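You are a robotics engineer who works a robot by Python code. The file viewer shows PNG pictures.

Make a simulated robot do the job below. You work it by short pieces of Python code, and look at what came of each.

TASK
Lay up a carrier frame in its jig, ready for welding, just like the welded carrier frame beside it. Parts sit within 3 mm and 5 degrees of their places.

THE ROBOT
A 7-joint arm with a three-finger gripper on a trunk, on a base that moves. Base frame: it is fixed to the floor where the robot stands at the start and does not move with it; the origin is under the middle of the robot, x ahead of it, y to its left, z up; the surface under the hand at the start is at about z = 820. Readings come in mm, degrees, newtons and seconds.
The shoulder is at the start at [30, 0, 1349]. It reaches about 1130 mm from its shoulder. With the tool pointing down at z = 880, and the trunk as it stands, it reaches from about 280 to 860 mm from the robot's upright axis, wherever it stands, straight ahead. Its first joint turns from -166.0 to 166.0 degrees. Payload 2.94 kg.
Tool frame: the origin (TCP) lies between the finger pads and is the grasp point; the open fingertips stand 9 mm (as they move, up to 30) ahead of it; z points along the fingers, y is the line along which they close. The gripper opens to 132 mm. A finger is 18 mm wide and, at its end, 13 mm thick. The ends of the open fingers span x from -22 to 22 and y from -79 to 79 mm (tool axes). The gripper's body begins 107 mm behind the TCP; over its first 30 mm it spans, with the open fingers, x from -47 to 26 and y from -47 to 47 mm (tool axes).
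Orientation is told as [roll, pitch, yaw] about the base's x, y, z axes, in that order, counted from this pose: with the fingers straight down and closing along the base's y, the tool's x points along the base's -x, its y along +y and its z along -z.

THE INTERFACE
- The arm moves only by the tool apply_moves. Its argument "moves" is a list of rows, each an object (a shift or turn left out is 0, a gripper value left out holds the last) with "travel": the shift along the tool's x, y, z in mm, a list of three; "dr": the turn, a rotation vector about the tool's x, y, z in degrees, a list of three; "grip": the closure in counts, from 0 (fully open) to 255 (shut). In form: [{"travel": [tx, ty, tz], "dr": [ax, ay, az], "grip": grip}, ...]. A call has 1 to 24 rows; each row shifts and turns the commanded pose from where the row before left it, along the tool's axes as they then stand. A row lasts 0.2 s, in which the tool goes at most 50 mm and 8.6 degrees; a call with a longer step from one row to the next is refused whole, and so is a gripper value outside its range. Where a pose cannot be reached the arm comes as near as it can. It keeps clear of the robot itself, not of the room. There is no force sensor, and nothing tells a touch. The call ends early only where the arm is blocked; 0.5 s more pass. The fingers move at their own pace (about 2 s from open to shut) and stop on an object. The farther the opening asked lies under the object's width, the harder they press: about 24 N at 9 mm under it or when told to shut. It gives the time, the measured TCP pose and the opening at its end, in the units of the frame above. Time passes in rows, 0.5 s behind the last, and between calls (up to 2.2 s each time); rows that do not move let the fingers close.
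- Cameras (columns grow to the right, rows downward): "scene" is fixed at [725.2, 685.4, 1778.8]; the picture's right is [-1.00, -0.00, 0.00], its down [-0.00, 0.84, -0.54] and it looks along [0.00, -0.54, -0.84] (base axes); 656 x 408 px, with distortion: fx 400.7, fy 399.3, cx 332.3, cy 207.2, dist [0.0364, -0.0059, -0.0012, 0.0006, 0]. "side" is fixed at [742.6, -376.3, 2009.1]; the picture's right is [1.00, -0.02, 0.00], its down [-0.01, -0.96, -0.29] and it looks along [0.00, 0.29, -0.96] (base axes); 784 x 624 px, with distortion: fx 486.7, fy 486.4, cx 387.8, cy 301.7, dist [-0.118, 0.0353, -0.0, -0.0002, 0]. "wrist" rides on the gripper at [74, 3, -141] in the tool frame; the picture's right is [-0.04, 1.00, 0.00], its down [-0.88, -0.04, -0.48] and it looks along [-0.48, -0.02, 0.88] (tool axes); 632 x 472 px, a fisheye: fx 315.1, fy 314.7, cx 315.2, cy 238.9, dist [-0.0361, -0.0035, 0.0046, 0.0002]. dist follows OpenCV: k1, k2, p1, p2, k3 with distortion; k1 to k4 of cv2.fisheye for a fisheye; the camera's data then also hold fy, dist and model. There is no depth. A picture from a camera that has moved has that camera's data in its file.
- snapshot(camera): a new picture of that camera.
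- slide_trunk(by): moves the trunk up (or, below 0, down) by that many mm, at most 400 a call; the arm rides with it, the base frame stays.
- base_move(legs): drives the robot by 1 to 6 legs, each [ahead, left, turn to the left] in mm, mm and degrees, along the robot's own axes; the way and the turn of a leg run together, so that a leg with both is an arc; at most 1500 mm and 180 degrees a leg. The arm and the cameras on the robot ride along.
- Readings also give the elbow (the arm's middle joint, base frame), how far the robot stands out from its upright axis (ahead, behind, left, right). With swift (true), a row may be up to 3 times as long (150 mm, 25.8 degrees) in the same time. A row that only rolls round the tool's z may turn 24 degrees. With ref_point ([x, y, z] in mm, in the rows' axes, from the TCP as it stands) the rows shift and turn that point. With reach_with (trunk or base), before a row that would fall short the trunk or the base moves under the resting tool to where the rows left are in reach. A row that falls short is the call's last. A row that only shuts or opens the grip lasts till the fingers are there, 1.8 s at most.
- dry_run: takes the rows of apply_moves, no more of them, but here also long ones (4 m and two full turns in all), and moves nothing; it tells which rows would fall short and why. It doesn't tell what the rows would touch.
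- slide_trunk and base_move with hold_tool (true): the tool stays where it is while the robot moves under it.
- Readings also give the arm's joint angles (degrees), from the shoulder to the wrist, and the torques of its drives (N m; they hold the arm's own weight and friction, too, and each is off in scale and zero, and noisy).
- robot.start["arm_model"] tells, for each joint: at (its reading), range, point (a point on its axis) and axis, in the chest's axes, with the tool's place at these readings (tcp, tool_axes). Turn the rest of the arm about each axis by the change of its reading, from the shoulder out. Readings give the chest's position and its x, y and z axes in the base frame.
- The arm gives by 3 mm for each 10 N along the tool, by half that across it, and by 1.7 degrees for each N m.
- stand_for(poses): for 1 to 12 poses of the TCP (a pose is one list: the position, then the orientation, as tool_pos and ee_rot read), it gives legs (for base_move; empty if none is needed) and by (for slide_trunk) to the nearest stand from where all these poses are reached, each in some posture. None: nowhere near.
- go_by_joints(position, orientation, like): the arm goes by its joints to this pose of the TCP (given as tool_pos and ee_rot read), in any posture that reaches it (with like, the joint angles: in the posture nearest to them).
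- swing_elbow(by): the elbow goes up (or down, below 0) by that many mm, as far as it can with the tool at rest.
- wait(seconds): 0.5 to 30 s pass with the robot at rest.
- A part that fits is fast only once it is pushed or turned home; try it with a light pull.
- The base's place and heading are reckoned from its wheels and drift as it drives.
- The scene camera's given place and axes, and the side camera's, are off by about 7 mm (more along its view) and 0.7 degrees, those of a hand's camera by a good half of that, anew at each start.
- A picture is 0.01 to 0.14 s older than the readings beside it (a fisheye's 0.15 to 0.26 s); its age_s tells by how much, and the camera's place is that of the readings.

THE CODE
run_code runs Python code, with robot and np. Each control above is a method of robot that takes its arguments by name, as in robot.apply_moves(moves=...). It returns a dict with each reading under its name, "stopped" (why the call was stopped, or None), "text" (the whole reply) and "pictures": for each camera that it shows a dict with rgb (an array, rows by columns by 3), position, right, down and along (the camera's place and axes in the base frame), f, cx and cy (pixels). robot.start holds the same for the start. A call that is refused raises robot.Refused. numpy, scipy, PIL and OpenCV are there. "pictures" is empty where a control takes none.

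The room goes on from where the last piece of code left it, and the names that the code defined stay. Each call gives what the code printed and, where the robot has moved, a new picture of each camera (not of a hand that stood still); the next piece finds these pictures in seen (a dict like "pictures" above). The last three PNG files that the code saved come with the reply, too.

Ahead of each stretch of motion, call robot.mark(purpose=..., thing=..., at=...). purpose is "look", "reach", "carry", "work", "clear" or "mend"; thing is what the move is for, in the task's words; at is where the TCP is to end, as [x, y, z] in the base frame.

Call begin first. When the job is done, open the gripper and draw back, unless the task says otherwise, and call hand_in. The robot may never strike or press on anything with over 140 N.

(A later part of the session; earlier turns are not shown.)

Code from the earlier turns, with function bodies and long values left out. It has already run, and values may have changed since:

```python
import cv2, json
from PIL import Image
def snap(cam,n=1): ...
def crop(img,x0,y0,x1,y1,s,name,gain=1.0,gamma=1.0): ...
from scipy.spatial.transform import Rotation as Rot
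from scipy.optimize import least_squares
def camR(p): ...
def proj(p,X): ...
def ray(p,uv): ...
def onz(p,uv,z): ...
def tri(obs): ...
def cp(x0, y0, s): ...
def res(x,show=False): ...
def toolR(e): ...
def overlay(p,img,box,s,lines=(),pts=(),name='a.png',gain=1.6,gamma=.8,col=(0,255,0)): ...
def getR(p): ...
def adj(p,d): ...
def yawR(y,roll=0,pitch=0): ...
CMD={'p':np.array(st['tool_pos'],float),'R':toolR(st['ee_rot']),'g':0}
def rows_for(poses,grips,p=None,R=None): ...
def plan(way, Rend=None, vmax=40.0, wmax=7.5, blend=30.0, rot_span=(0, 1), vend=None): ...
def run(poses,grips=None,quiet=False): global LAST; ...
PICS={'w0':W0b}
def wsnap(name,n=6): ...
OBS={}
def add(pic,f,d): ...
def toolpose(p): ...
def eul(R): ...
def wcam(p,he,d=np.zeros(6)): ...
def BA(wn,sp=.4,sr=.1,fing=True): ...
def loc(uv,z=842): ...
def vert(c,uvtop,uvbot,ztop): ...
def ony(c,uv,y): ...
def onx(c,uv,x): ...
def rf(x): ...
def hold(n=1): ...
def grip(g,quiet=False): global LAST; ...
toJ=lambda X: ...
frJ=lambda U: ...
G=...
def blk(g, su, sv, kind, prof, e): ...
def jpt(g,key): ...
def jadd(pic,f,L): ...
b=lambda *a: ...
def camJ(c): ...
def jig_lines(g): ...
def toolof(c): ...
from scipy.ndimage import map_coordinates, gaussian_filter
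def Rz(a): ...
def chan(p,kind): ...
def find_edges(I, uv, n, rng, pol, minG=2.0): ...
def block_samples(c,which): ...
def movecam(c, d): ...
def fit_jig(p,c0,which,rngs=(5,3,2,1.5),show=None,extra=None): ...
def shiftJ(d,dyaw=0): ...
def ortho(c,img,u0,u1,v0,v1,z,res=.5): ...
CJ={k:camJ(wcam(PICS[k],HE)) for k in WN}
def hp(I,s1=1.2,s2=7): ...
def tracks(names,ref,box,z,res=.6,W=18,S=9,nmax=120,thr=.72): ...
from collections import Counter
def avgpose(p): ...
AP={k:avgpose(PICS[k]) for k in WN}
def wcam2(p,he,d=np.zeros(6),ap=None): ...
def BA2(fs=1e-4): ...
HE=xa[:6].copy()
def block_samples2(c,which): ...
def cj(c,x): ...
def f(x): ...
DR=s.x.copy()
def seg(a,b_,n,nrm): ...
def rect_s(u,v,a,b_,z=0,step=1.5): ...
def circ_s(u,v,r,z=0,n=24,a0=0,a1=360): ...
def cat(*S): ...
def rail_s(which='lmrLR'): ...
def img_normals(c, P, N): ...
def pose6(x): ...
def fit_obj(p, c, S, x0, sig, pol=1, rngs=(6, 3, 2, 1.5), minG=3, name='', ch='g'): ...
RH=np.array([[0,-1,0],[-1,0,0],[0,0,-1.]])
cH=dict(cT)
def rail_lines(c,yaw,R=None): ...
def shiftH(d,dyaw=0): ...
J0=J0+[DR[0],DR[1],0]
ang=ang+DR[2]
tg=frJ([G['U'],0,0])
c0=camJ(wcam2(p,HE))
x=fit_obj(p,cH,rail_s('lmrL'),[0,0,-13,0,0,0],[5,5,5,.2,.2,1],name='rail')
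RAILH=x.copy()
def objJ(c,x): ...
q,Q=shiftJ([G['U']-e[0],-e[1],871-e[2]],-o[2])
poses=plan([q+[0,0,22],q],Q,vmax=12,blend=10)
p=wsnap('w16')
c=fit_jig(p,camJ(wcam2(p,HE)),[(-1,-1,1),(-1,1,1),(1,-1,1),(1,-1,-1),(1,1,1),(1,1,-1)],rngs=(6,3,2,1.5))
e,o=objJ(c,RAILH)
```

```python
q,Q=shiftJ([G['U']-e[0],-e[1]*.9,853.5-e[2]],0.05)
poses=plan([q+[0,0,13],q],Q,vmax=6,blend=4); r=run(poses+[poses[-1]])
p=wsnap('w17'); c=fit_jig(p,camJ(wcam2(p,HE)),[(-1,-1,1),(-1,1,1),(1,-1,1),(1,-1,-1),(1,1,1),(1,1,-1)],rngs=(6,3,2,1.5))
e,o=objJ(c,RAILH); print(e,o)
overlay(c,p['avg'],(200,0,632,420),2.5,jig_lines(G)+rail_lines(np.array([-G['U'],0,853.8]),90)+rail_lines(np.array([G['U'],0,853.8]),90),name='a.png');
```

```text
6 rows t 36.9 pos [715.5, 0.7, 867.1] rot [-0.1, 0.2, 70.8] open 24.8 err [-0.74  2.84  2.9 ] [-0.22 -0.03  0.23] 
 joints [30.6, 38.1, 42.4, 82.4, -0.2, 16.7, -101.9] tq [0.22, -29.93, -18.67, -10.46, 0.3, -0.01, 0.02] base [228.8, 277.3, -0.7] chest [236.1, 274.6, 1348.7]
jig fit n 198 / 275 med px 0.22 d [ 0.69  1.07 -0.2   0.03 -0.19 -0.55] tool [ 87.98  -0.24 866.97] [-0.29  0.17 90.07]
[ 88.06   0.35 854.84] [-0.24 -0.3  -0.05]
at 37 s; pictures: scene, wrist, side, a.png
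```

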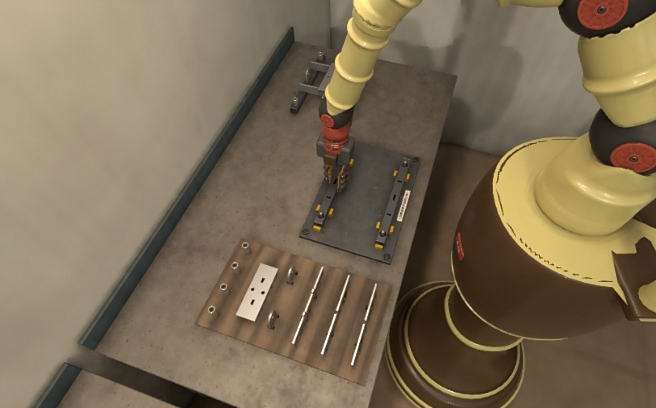

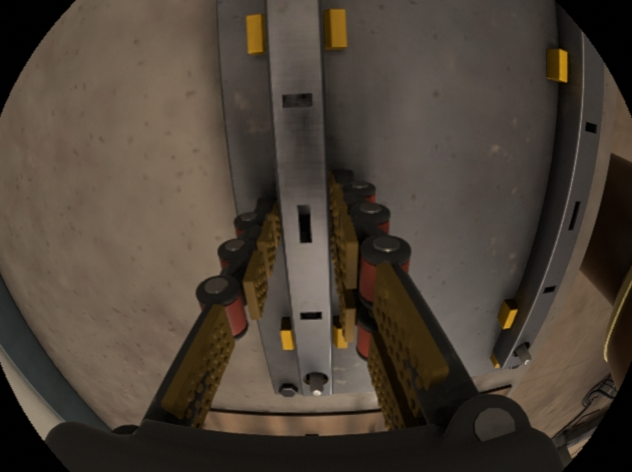

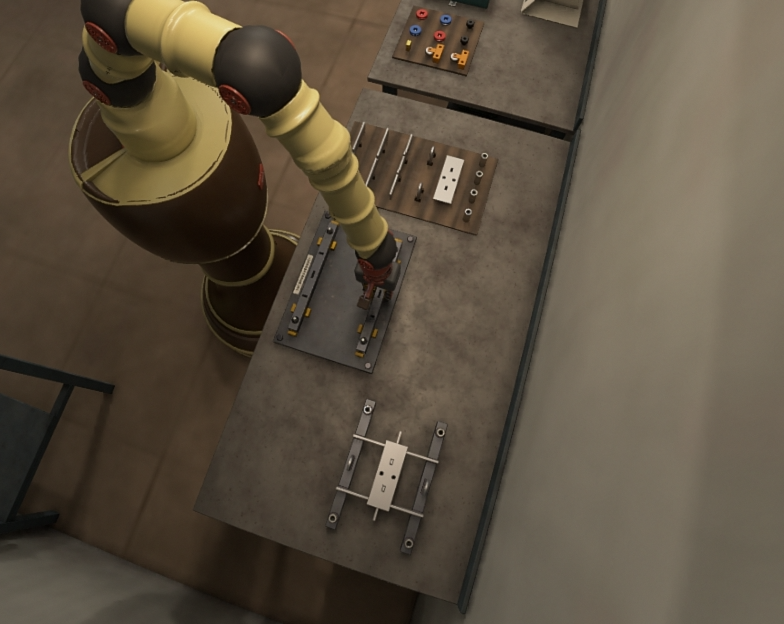

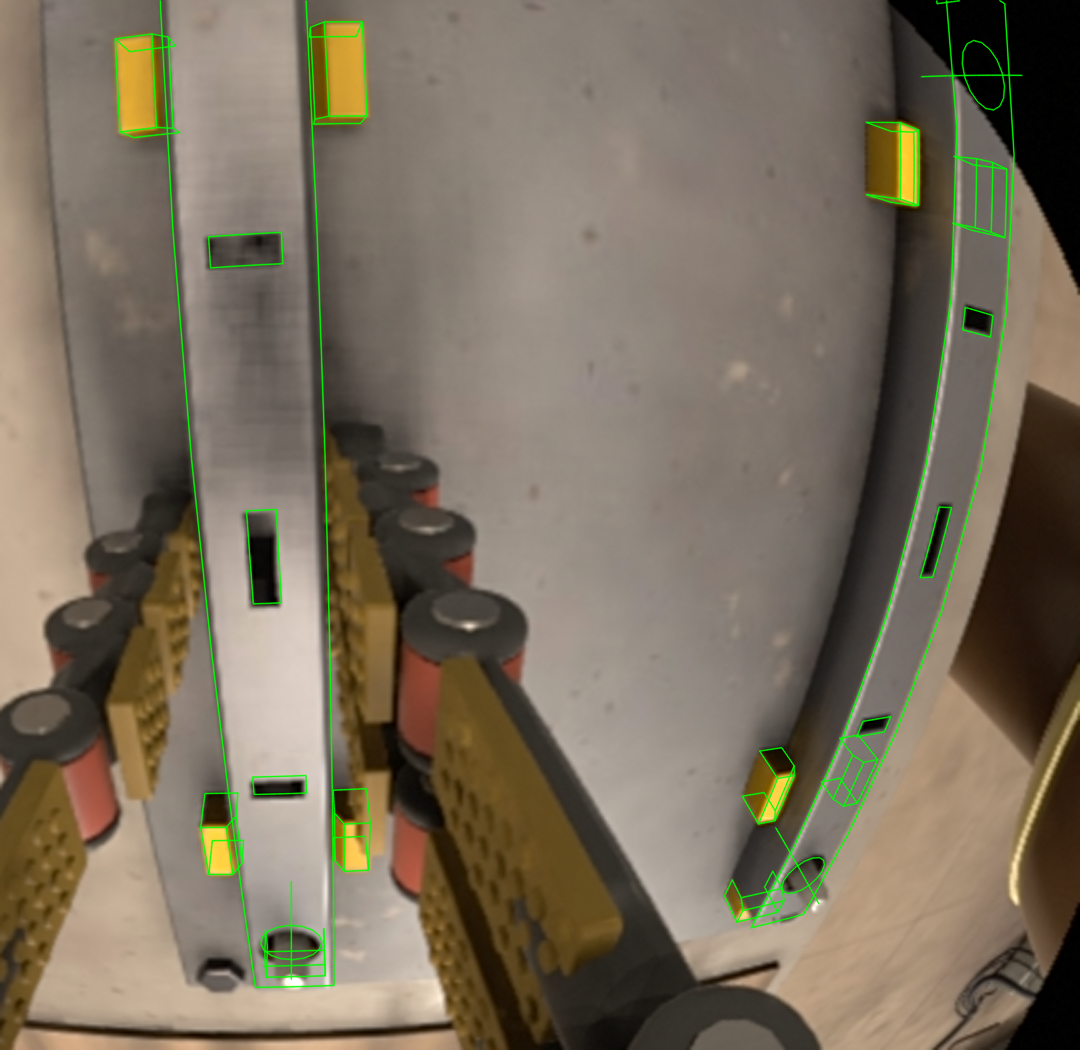

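```python
P87=frJ([G['U'],0,0]); ang+=.56; Rj=Rz(ang); J0=P87-Rj@[G['U'],0,0]; print(J0,ang)
crop(PICS['w12']['avg'],400,100,620,330,5,'a.png',1.5,.8)
crop(PICS['w13']['avg'],430,125,632,350,5,'b.png',1.5,.8)
crop(PICS['w14']['avg'],450,140,632,390,4.5,'c.png',1.5,.8)
```

```text
[632.66  30.56   0.  ] -19.35085416072138
at 37 s; pictures: a.png, b.png, c.png
```

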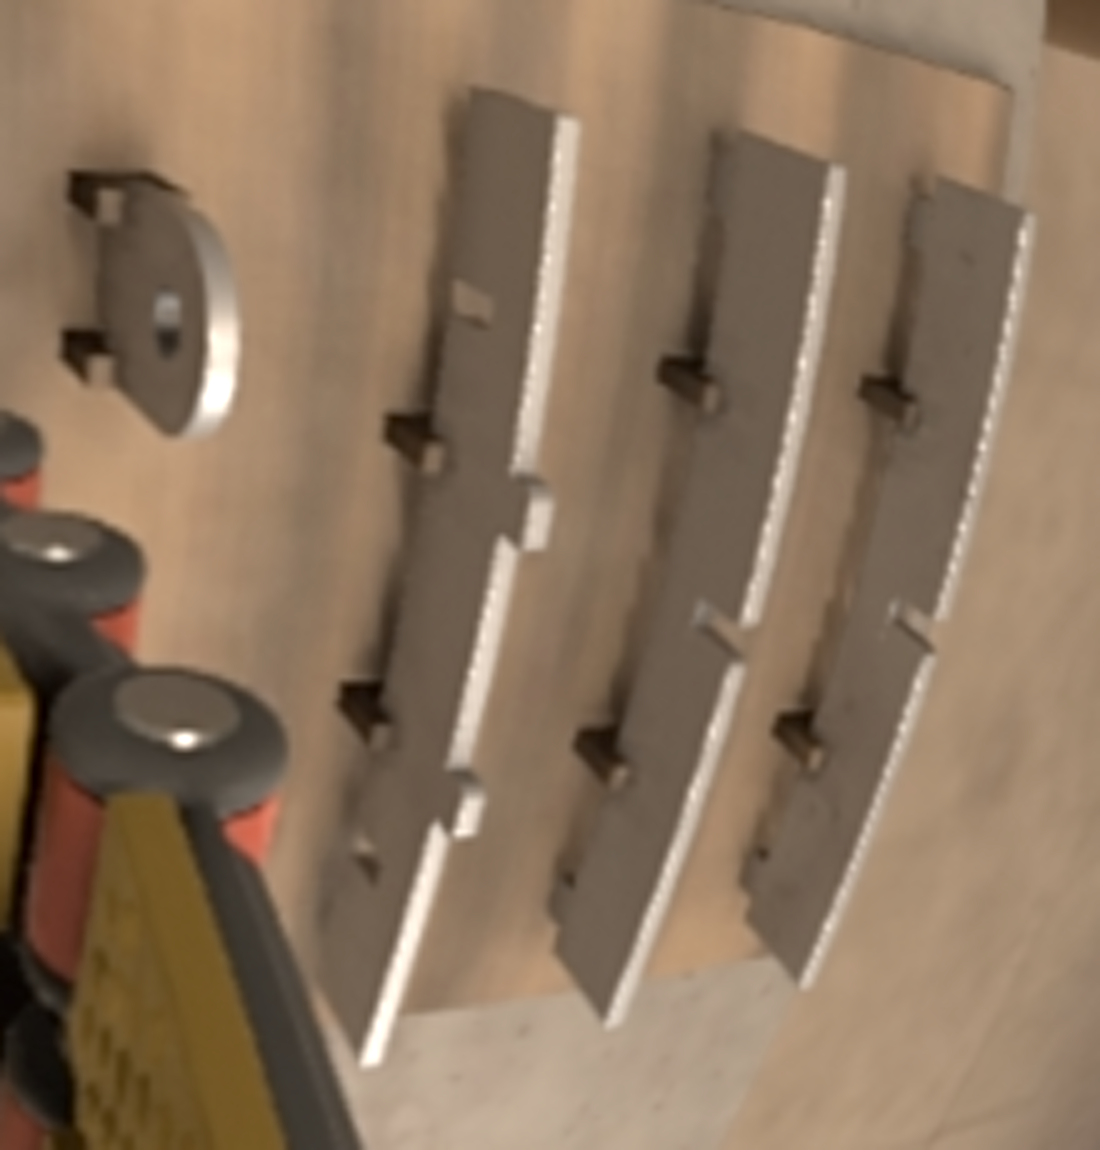

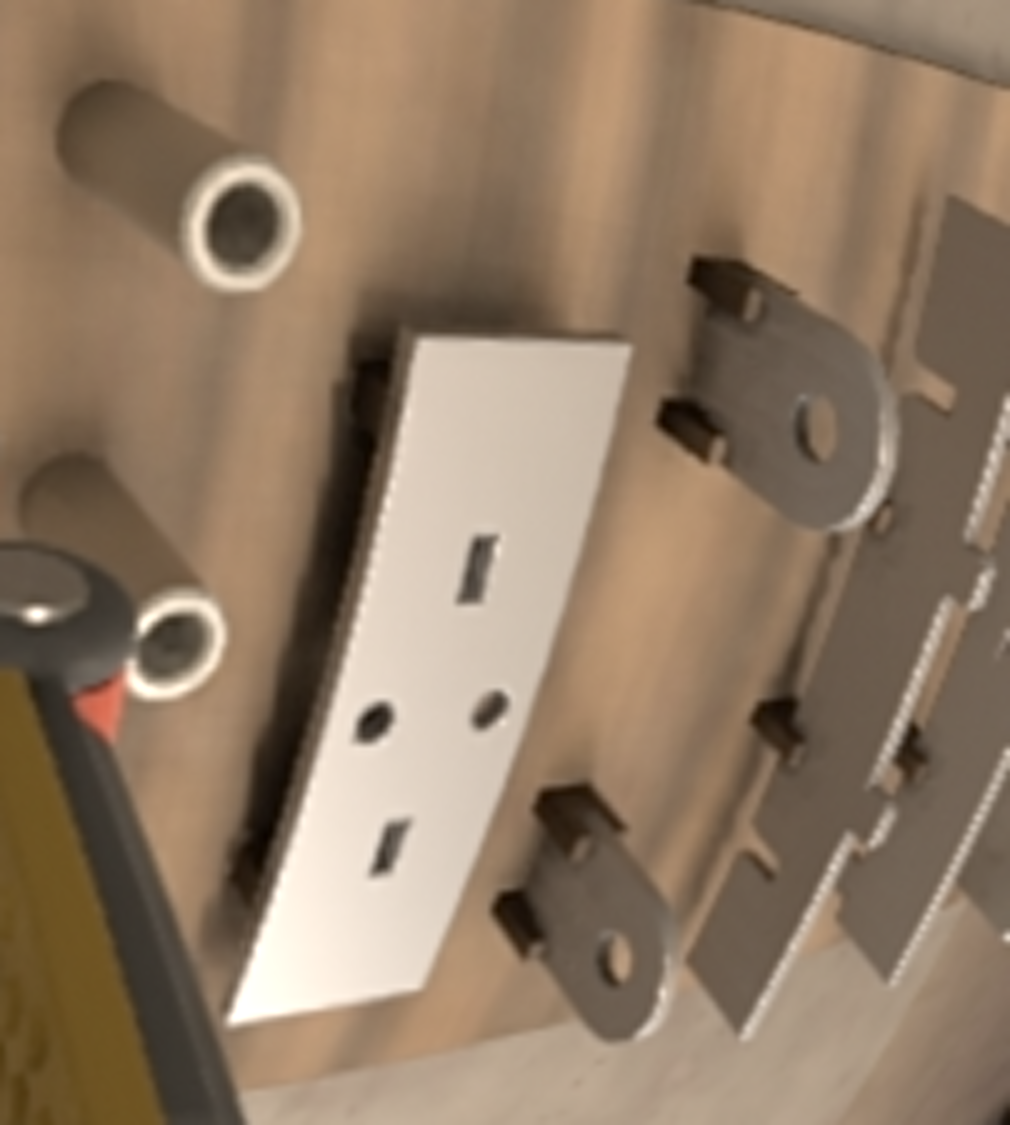

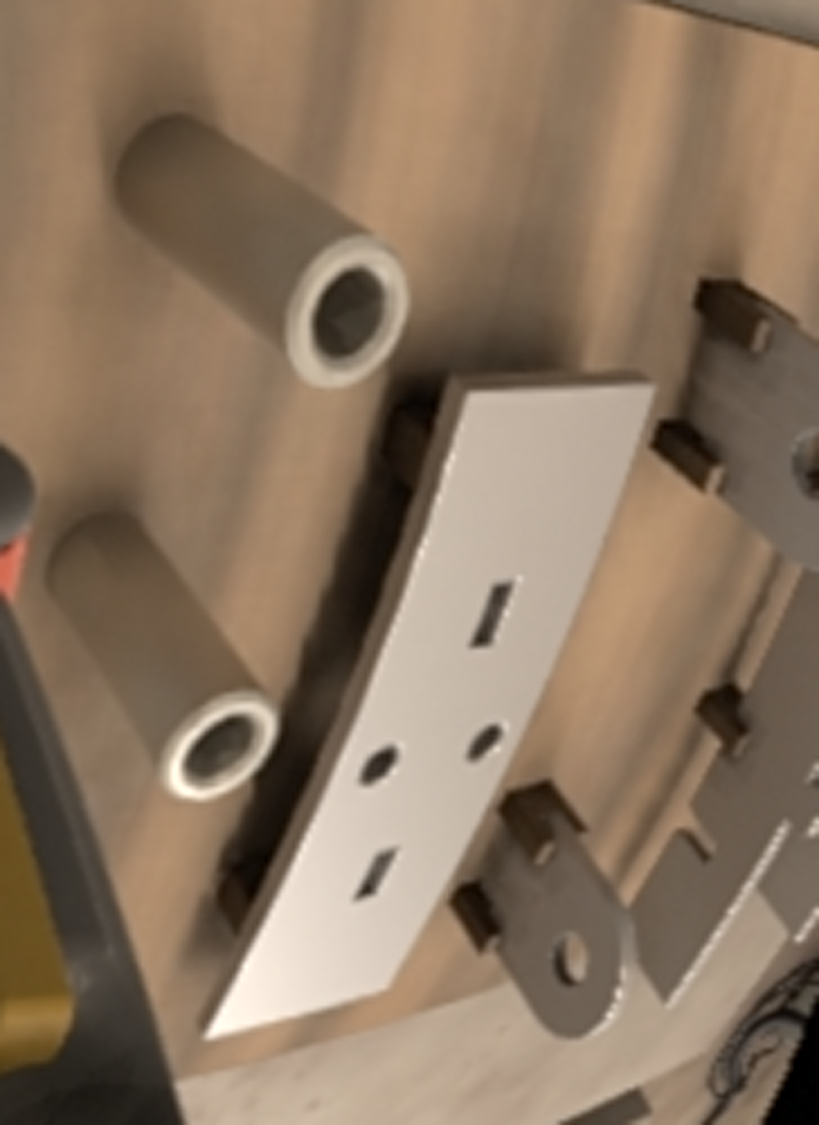

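```python
add('w12',cp(0,0,2),{'bush1':(497.5,266),'bush3':(534,547),'bush4':(550.5,646),'top hF':(673,463.5),'rail2 hole R':(253,57),'rail2 mid':(283.5,323),'tslotR':(704.5,398),'tslotL':(704,519),'tc FR':(640.5,304),'tc NR':(765,301),'tc FL':(653,591)})
add('w13',cp(430,125,5),{'bush1':(242,223),'bush2':(174,644),'top hF':(375,722),'top hN':(490,710),'tslotR':(479,570),'tslotL':(391,848),'tc FR':(414,337),'tc NR':(634,344),'tc FL':(227,1026),'tc NL':(422,987)})
add('w14',cp(450,140,4.5),{'bush1':(348,311),'bush2':(221,746),'top hF':(380,765),'top hN':(486,742),'tslotR':(496,613),'tslotL':(378,874),'tc FR':(464,392),'tc NR':(654,386),'tc FL':(204,1039),'tc NL':(388,987)})
add('w11',cp(20,30,4),{'tslotR':(652,608),'tc FR':(532,461),'tc NR':(716,424)})
add('w11',cp(290,60,5),{'sp R':(152,127),'sp L':(204,1183),'c2 R':(597,128),'c1 R':(976,167),'c1 L':(846,1131),'sp tabR':(176,566),'sp tabL':(191,896)})
add('w12',cp(400,100,5),{'sp R':(567,119),'sp L':(369,1065),'c2 R':(837,167),'c2 L':(612,1026),'c1 R':(1027,215),'c1 L':(804,989),'sp tabR':(539,521),'sp tabL':(469,815)})
WB=['w11','w12','w13','w14']
for k in WB+['w15','w16','w17']: AP[k]=avgpose(PICS[k]); CJ[k]=camJ(wcam2(PICS[k],HE))
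TB=tracks(WB,'w12',(-150,440,170,300),817.)+tracks(WB,'w12',(270,440,280,600),817.)+tracks(WB,'w11',(-150,400,480,600),817.)+tracks(WB,'w12',(-120,270,250,480),822.,thr=.85)
TB=[t for t in TB if len(t[1])>=3]; print(len(TB),Counter(k for _,o in TB for k in o))
names=sorted({k for (n,k) in OBS if n in WB and sum((m,k) in OBS for m in WB)>1})
PT=[(tri([(CJ[n],OBS[(n,k)]) for n in WB if (n,k) in OBS])[0],{n:OBS[(n,k)] for n in WB if (n,k) in OBS}) for k in names]+TB
def smallBA(WB,PT,sp=.6,sr=.1):
    byp={k:(np.array([i for i,t in enumerate(PT) if k in t[1]]),np.array([t[1][k] for t in PT if k in t[1]])) for k in WB}; n=6*len(WB)
    def f(x):
        X=x[n:].reshape(-1,3); r=[((proj(movecam(CJ[k],x[6*i:6*i+6]),X[byp[k][0]])-byp[k][1])/.2).ravel() for i,k in enumerate(WB)]
        return np.concatenate(r+[(x[:n].reshape(-1,6)/([sp]*3+[sr]*3)).ravel()])
    s=least_squares(f,np.r_[np.zeros(n),np.concatenate([t[0] for t in PT])],loss='soft_l1',max_nfev=30); print(s.x[:n].reshape(-1,6),np.median(np.abs(s.fun))*.2)
    return {k:movecam(CJ[k],s.x[6*i:6*i+6]) for i,k in enumerate(WB)},s.x[n:].reshape(-1,3)
cs,X=smallBA(WB,PT); CJ.update(cs); LM=dict(zip(names,X))
for k in names: print(k,LM[k])
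print(np.sort(X[len(names):,2]).round(1))
```

```text
63 Counter({'w13': 59, 'w11': 57, 'w12': 52, 'w14': 44})
[[-0.19  1.14 -0.96 -0.11  0.07  0.08]
 [ 0.56  0.13  0.69  0.06  0.07  0.05]
 [ 0.06 -0.93 -1.54  0.06 -0.03  0.  ]
 [-1.54 -0.78  1.64 -0.01 -0.07  0.  ]] 0.06771885785585141
bush1 [238.67 279.76 865.56]
bush2 [238.49 339.92 865.93]
bush3 [238.73 400.54 865.21]
bush4 [238.95 460.65 865.4 ]
c1 L [-112.51  470.72  861.51]
c1 R [-112.88  270.33  859.97]
c2 R [-41.62 269.83 861.53]
rail2 hole R [346.09 170.12 840.96]
rail2 mid [346.05 295.29 841.65]
sp L [ 27.97 470.77 861.59]
sp R [ 28.49 269.94 861.15]
sp tabL [ 28.48 399.54 869.91]
sp tabR [ 28.45 339.53 869.82]
tc FL [187.85 447.7  841.1 ]
tc FR [188.49 304.06 840.01]
tc NL [131.75 453.36 836.16]
tc NR [138.41 303.51 840.98]
top hF [177.15 375.43 841.03]
top hN [149.06 375.43 840.98]
tslotL [162.99 405.27 841.36]
tslotR [163.03 345.2  841.08]
[812.  814.5 814.9 815.  815.2 815.3 815.5 815.5 815.6 815.6 815.6 815.7 815.7 815.7 815.8 815.8 815.8 815.8 815.8 815.8 815.9 815.9 816.  816.  816.  816.
 816.  816.  816.1 816.1 816.1 816.1 816.1 816.1 816.2 816.2 816.3 816.3 816.4 816.6 817.  817.7 818.  818.9 820.9 821.3 821.5 821.6 821.7 821.7 821.7 821.7
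 821.7 821.7 821.8 821.8 821.8 821.9 821.9 822.3 822.3 822.4 822.6]
at 37 s; pictures: none, as the robot has not moved
```

```python
def side(c,img,u,v0,v1,z0,z1,res=.2,gain=1.9):
    V,Z=np.meshgrid(np.arange(v0,v1,res),np.arange(z1,z0,-res)); uv=proj(c,np.stack([np.full_like(V,u),V,Z],-1)).astype(np.float32)
    a=cv2.remap(img.astype(np.float32),uv[...,0],uv[...,1],cv2.INTER_CUBIC); a=np.ascontiguousarray((255*np.clip(a*gain/255,0,1)**.9).astype(np.uint8))
    for v in np.arange(np.ceil(v0/10)*10,v1,10):
        x=int(round((v-v0)/res)); cv2.line(a,(x,0),(x,7),(0,255,0),1); cv2.putText(a,'%d'%v,(x-12,19),0,.35,(0,255,0),1)
    for z in np.arange(np.ceil(z0/10)*10,z1,10):
        y=int(round((z1-z)/res)); cv2.line(a,(0,y),(7,y),(0,255,0),1); cv2.putText(a,'%d'%z,(9,y+4),0,.35,(0,255,0),1)
    return a
Image.fromarray(np.vstack([side(CJ['w12'],PICS['w12']['avg'],30.7,260,480,815,878),side(CJ['w13'],PICS['w13']['avg'],30.7,260,480,815,878),side(CJ['w14'],PICS['w14']['avg'],30.7,260,480,815,878)])).save('a.png')
Image.fromarray(np.vstack([side(CJ['w12'],PICS['w12']['avg'],-39.4,260,480,815,872),side(CJ['w12'],PICS['w12']['avg'],-110.4,260,480,815,872),side(CJ['w11'],PICS['w11']['avg'],-110.4,260,480,815,872)])).save('b.png')
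lugR=tri([(CJ['w12'],cp(400,100,5)(168,323)),(CJ['w13'],cp(430,125,5)(817,429))]); print(lugR)
lugL=tri([(CJ['w14'],cp(450,140,4.5)(571,958)),(CJ['w13'],cp(430,125,5)(616,957))]); print(lugL)
Image.fromarray(np.vstack([side(CJ[k],PICS[k]['avg'],lugR[0][0],280,460,815,878,gain=2.2) for k in ['w12','w13','w14']])).save('c.png')
```

```text
(array([101.31, 309.39, 860.95]), [array([-0.04,  0.23]), array([ 0.05, -0.21])])
(array([ 99.93, 429.95, 859.72]), [array([ 0.1 , -0.09]), array([-0.09,  0.08])])
at 37 s; pictures: a.png, b.png, c.png
```

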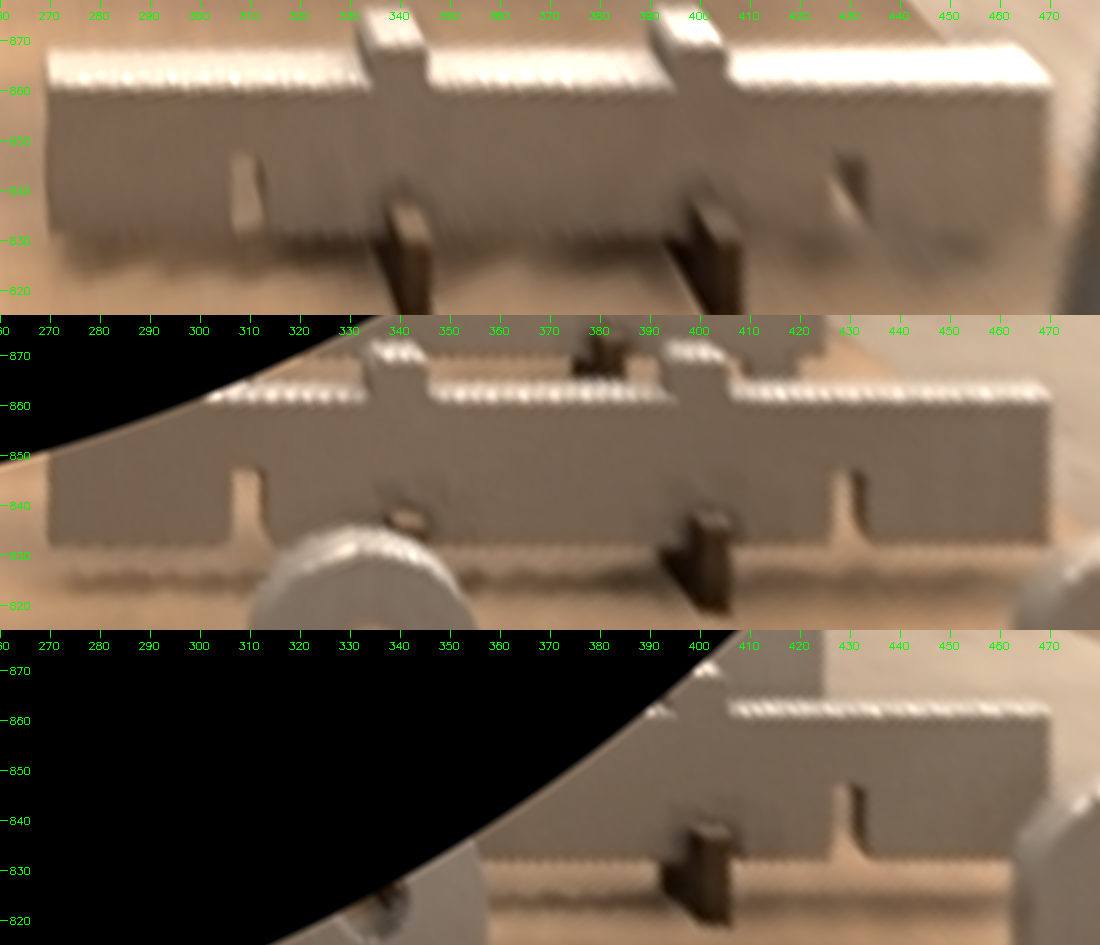

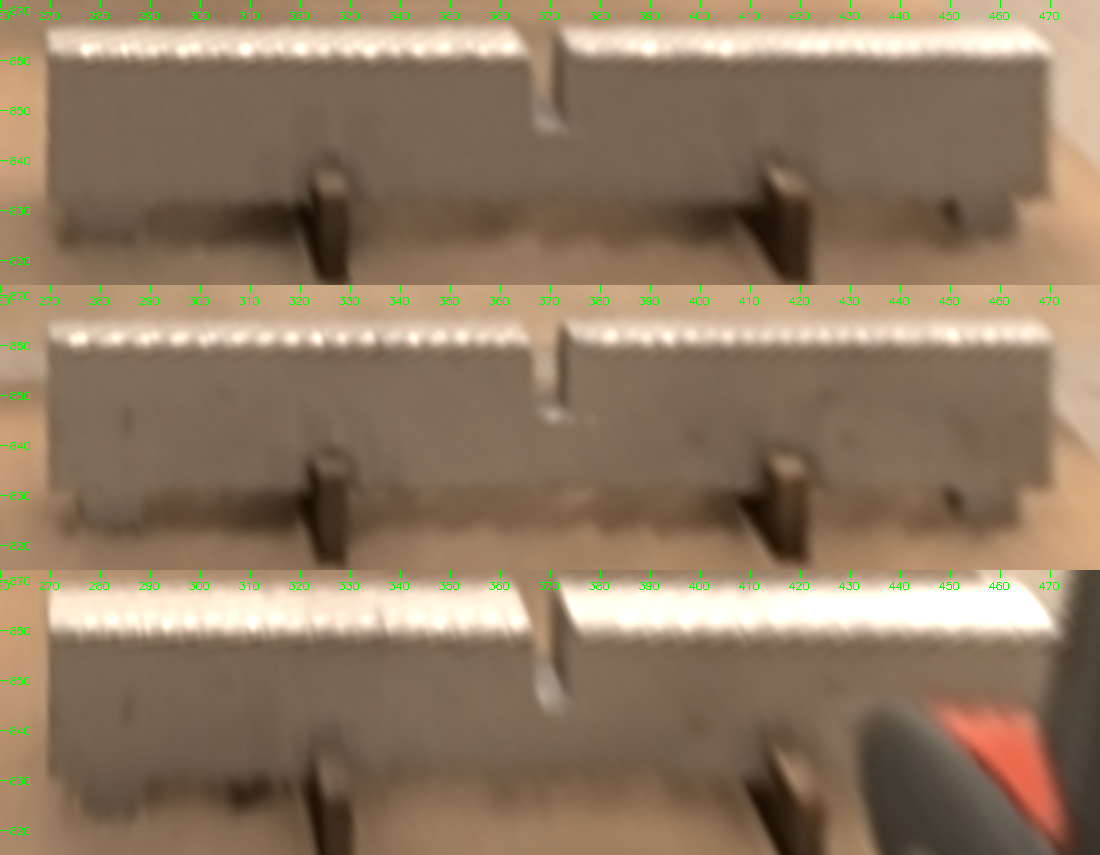

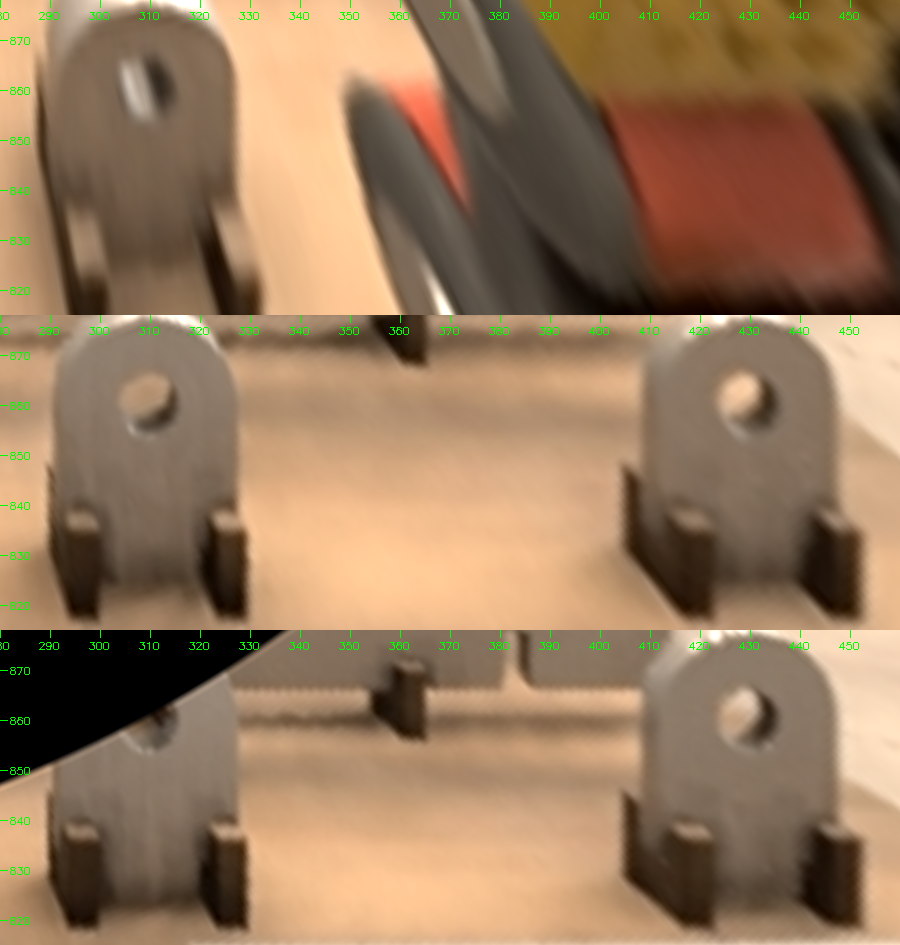

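```python
def cnt(w): return int(round(255*(1-w/132)))
def release_go(way,Rend=None,w=44,wend=None,nwait=2,dz=1.0,vmax=45,blend=35,rot_span=(0,1)):
    p0=CMD['p'].copy(); up=p0+[0,0,dz]; poses=[(up,CMD['R'])]*nwait; CMD['p']=up
    P=plan(way,Rend,vmax=vmax,blend=blend,rot_span=rot_span); CMD['p']=p0
    g=[cnt(w)]*(nwait+4)+[cnt(w if wend is None else wend)]*(len(P)+1)
    return run(poses+P+[P[-1]],g[:nwait+len(P)+1])
OFF=np.array([-.5,2.7,2.5])   # usual reading minus command
YAW=ang+90-.2
tg=frJ(np.r_[LM['bush1'][:2],915])-OFF
robot.mark(purpose='clear',thing='second side rail',at=[float(a) for a in CMD['p']+[0,0,60]])
P0=CMD['p'].copy(); up=P0+[0,0,1]
CMD['p']=up; P=plan([up+[0,0,70],tg+[-15,-20,20],tg],yawR(YAW),vmax=45,blend=35); CMD['p']=P0
r=run([(up,CMD['R'])]*3+P+[P[-1]],cnt(42))
p=wsnap('w18'); crop(p['avg'],200,100,420,330,5,'a.png',1.5,.8)
```

```text
15 rows t 41.5 pos [950.5, 215.6, 914.9] rot [0.0, -0.3, 70.8] open 41.3 err [-0.54  2.88  2.4 ] [ 0.28 -0.1   0.35] 
 joints [4.5, 50.4, 29.2, 63.0, 0.5, 36.8, -76.5] tq [2.6, -36.34, -22.1, -13.93, -0.01, 0.2, -0.04] base [228.8, 277.3, -0.7] chest [240.1, 279.6, 1347.5]
at 41 s; pictures: scene, wrist, side, a.png
```

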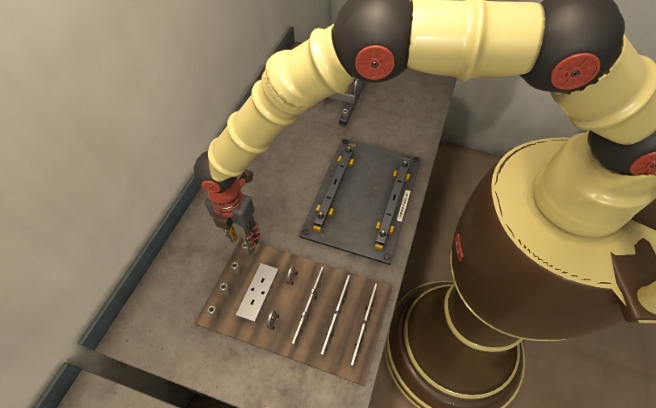

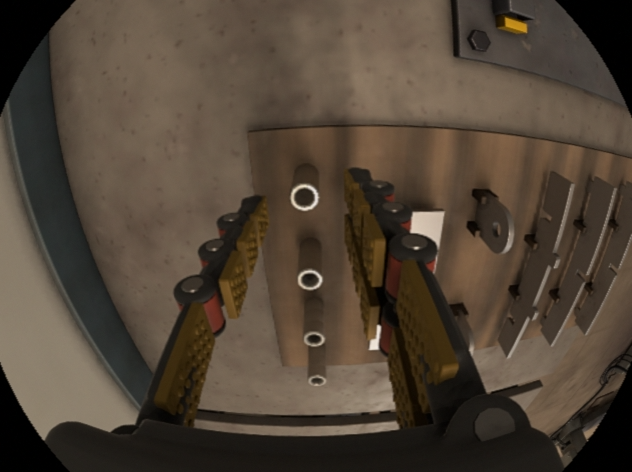

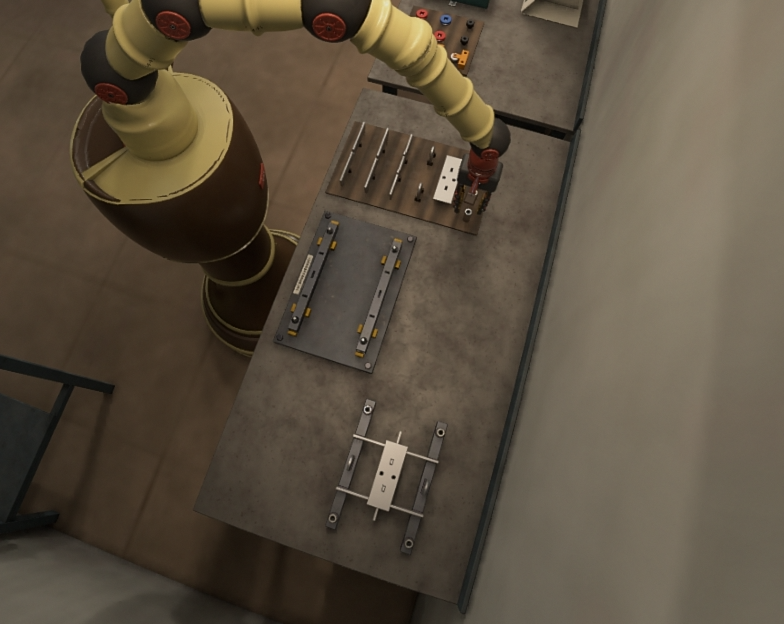

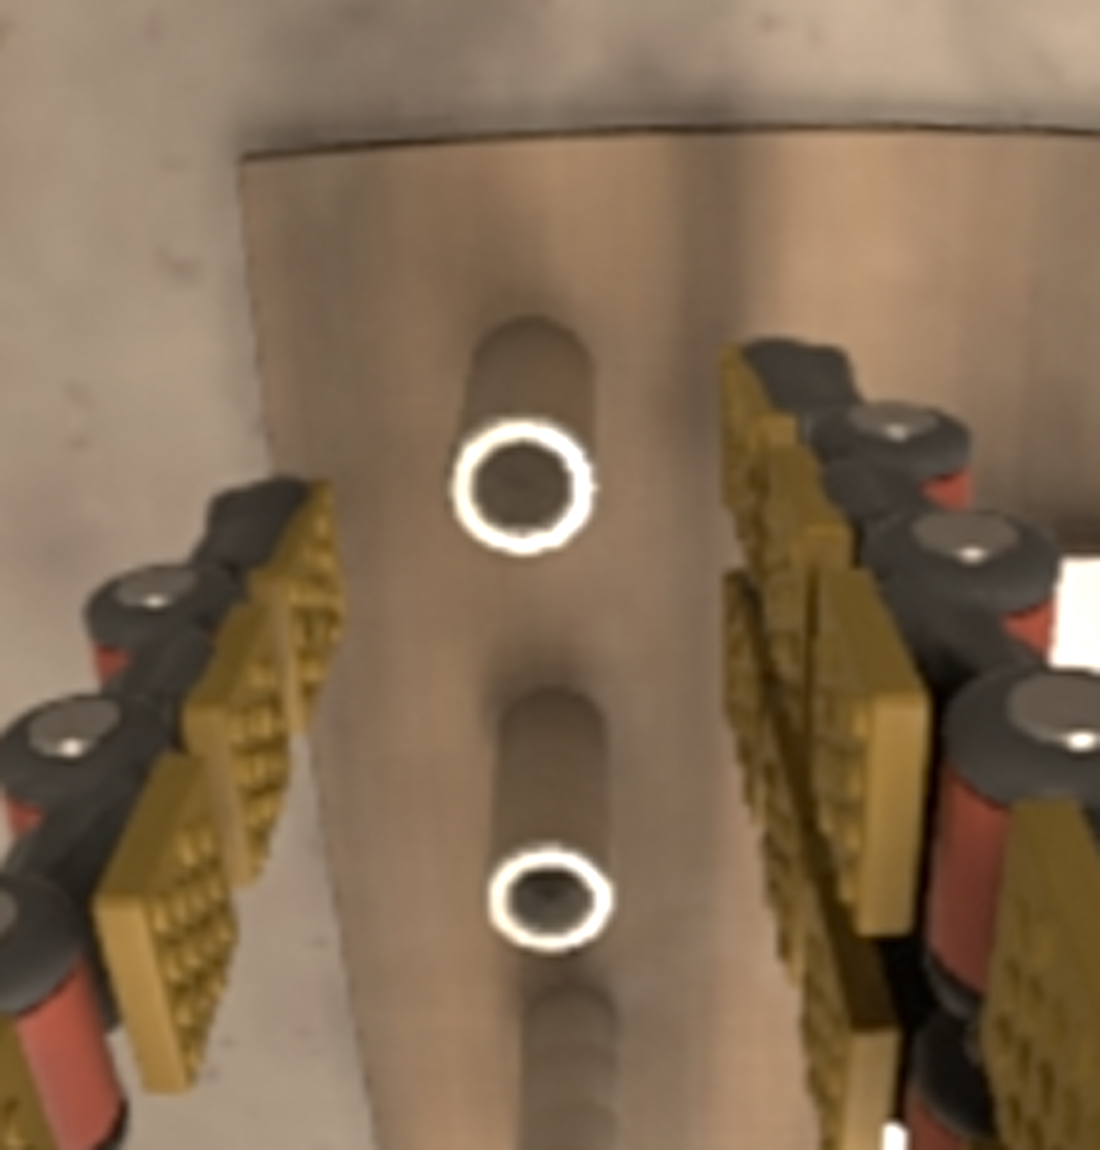

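```python
def ring_fit(p,c,X0,ro=8.3,ri=5.6,fixz=True,rngs=(6,3,2,1.5),fixr=False,v=True):
    I=chan(p,'g'); x=np.r_[X0,ro,ri]; x0=x.copy(); _,N=circ_s(0,0,1,n=36); NN=np.r_[N,N]; k=np.r_[np.zeros(36),np.ones(36)]
    pts=lambda x:NN*np.where(k==0,x[3],x[4])[:,None]+x[:3]
    # coarse: match a bright ring
    best=None
    for du in np.arange(-5,5.1,.5):
        for dv in np.arange(-5,5.1,.5):
            Q=x[:3]+[du,dv,0]; a=proj(c,N*(ro+ri)/2+Q); b_=proj(c,N*ri*.6+Q)
            sc=map_coordinates(I,[a[:,1],a[:,0]],order=1).mean()-map_coordinates(I,[b_[:,1],b_[:,0]],order=1).mean()
            if best is None or sc>best[0]: best=(sc,Q)
    x[:3]=best[1]
    for rng in(2,1.5,1.5):
        a,n=img_normals(c,pts(x),NN); E,ok,g=find_edges(I,a,n,rng,np.where(k==0,-1,1),5)
        s=least_squares(lambda x:np.r_[((proj(c,pts(x)[ok])-E[ok])*n[ok]).sum(1)/.25,(x[2]-x0[2])/(.01 if fixz else 5),(x[3:]-x0[3:])/(.005 if fixr else 1)],x,loss='cauchy'); x=s.x
    if v: print('ring',x,ok.sum(),'med %.2f'%(np.median(np.abs(s.fun[:-3]))*.25))
    return x
p=PICS['w18']; c=camJ(wcam2(p,HE)); B=[ring_fit(p,c,LM['bush%d'%i]*[1,1,0]+[0,0,865.5]) for i in(1,2,3,4)]
uv=np.array([proj(c,b_[:3]) for b_ in B]); LB=np.array([LM['bush%d'%i]*[1,1,0]+[0,0,865.5] for i in(1,2,3,4)])
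s=least_squares(lambda x:np.r_[((proj(movecam(c,x),LB)-uv)/.3).ravel(),x/[2,2,1,.1,.1,.1]],np.zeros(6)); print(s.x,s.fun[:8]*.3)
c=movecam(c,s.x); pt_,Rt_=toolof(c); b1=onz(c,uv[0],865.5); print(pt_,eul(Rt_),b1-pt_)
```

```text
ring [239.85 280.74 865.5    8.31   6.23] 72 med 0.11
ring [239.84 341.55 865.5    8.41   6.13] 72 med 0.09
ring [239.76 402.18 865.5    8.48   5.83] 72 med 0.13
ring [239.72 462.86 865.5    8.49   5.68] 72 med 0.18
[-1.15 -0.7  -0.92 -0.02  0.   -0.06] [-0.03  0.14  0.29 -0.26 -0.05  0.1  -0.26 -0.04]
[237.37 279.32 913.07] [-0.08 -0.28 90.01] [  1.27   0.35 -47.57]
at 41 s; pictures: none, as the robot has not moved
```

```python
q,Q=shiftJ(b1-pt_+[0,0,15])
robot.mark(purpose='reach',thing='bush',at=[float(a) for a in q])
poses=plan([q],Q,vmax=14); r=run(poses+[poses[-1]],cnt(34))
p=wsnap('w19'); x=ring_fit(p,cH,[0,0,-15.],8.3,6.0)
if np.hypot(*x[:2])<2.5:
    grip(cnt(6)); robot.apply_moves(moves=[{}]); p=wsnap('w20'); x=ring_fit(p,cH,[0,0,-15.],8.3,6.0)
crop(p['avg'],230,140,390,300,6,'a.png',1.5,.8)
```

```text
5 rows t 42.8 pos [952.0, 215.5, 883.7] rot [0.0, -0.3, 70.8] open 33.5 err [-0.36  2.87  3.77] [ 0.28 -0.1   0.35] 
 joints [4.5, 54.0, 29.1, 60.6, 0.5, 35.7, -76.4] tq [2.05, -37.3, -21.38, -13.32, 0.03, 0.12, 0.04] base [228.8, 277.3, -0.7] chest [240.2, 279.7, 1347.5]
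ring [  0.04  -0.42 -15.     8.15   6.2 ] 72 med 0.13
grip 243 t 43.9 open 17.2 [951.7, 215.8, 885.2] [0.1, -0.2, 70.8] None
ring [ -0.73  -0.87 -15.     8.04   6.2 ] 69 med 0.14
at 44 s; pictures: scene, wrist, side, a.png
```

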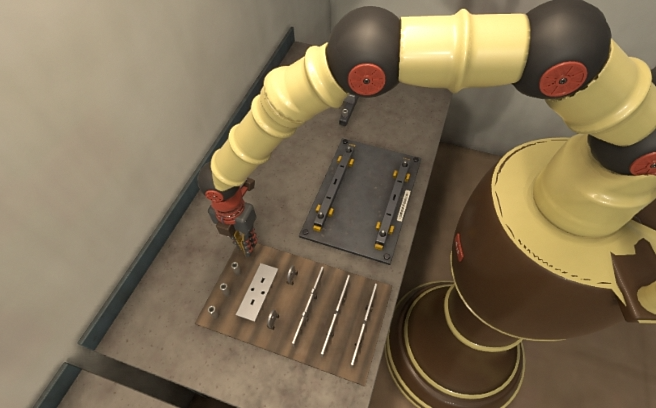

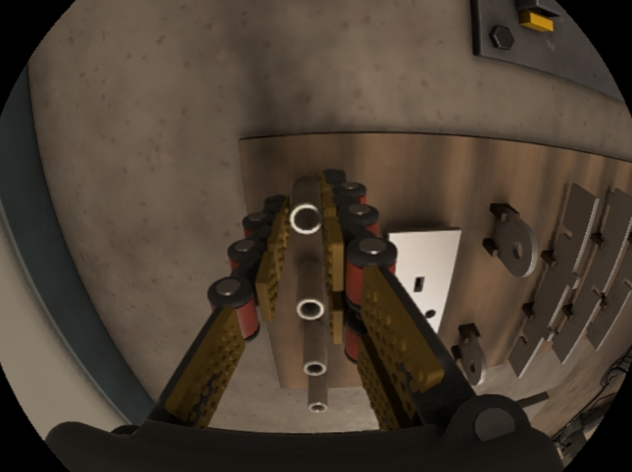

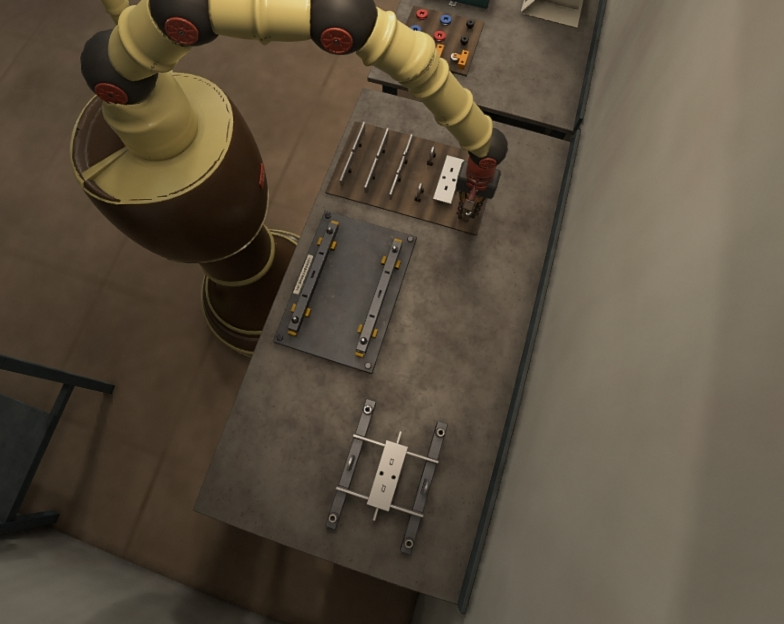

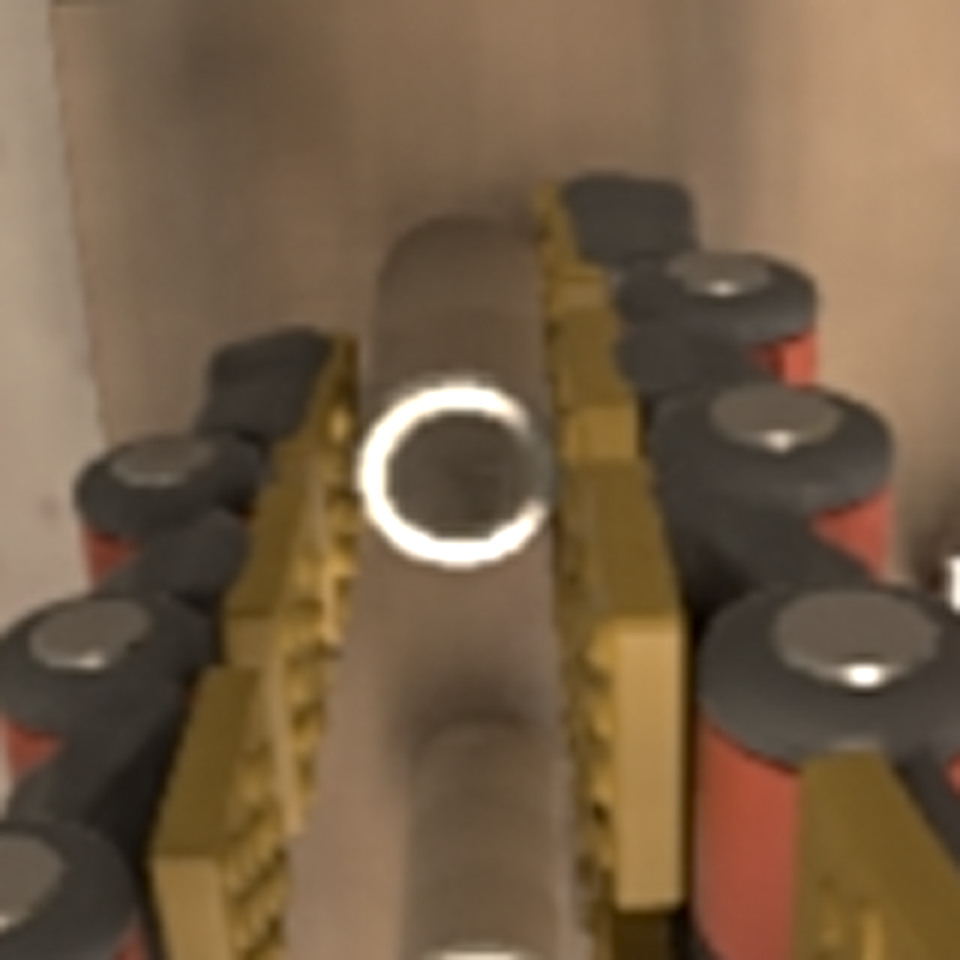

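```python
def pinJ(su,sv,z): return np.array([su*G['U'],sv*G['V'],z])
tg=frJ(pinJ(1,1,942))-OFF
robot.mark(purpose='carry',thing='bush',at=[float(tg[0]),float(tg[1]),889.])
poses=plan([CMD['p']+[0,0,75],tg+[0,0,18],tg],vmax=42,blend=35); r=run(poses+[poses[-1]])
p=wsnap('w21',8); c=fit_jig(p,camJ(wcam2(p,HE)),[(1,1,1),(1,1,-1),(-1,1,1),(1,1,0)],rngs=(6,3,2,1.5))
overlay(c,p['avg'],(0,0,632,472),2,jig_lines(G)+rail_lines(np.array([-G['U'],0,853.8]),90)+rail_lines(np.array([G['U'],0,853.8]),90),name='a.png');
crop(p['avg'],250,110,370,250,8,'b.png',1.5,.8)
```

```text
11 rows t 47.3 pos [755.4, 120.0, 943.0] rot [0.1, -0.3, 70.8] open 17.2 err [-1.87  3.25  3.5 ] [ 0.32 -0.01  0.35] 
 joints [17.1, 27.5, 42.1, 89.7, 0.9, 20.3, -89.4] tq [1.63, -27.63, -18.64, -10.91, 0.11, 0.2, 0.05] base [228.8, 277.3, -0.7] chest [237.7, 277.8, 1347.4]
jig fit n 93 / 147 med px 0.22 d [ 0.38  0.39 -0.84 -0.04  0.   -0.21] tool [ 85.37 125.94 941.63] [-0.03 -0.2  89.9 ]
at 47 s; pictures: scene, wrist, side, a.png, b.png
```

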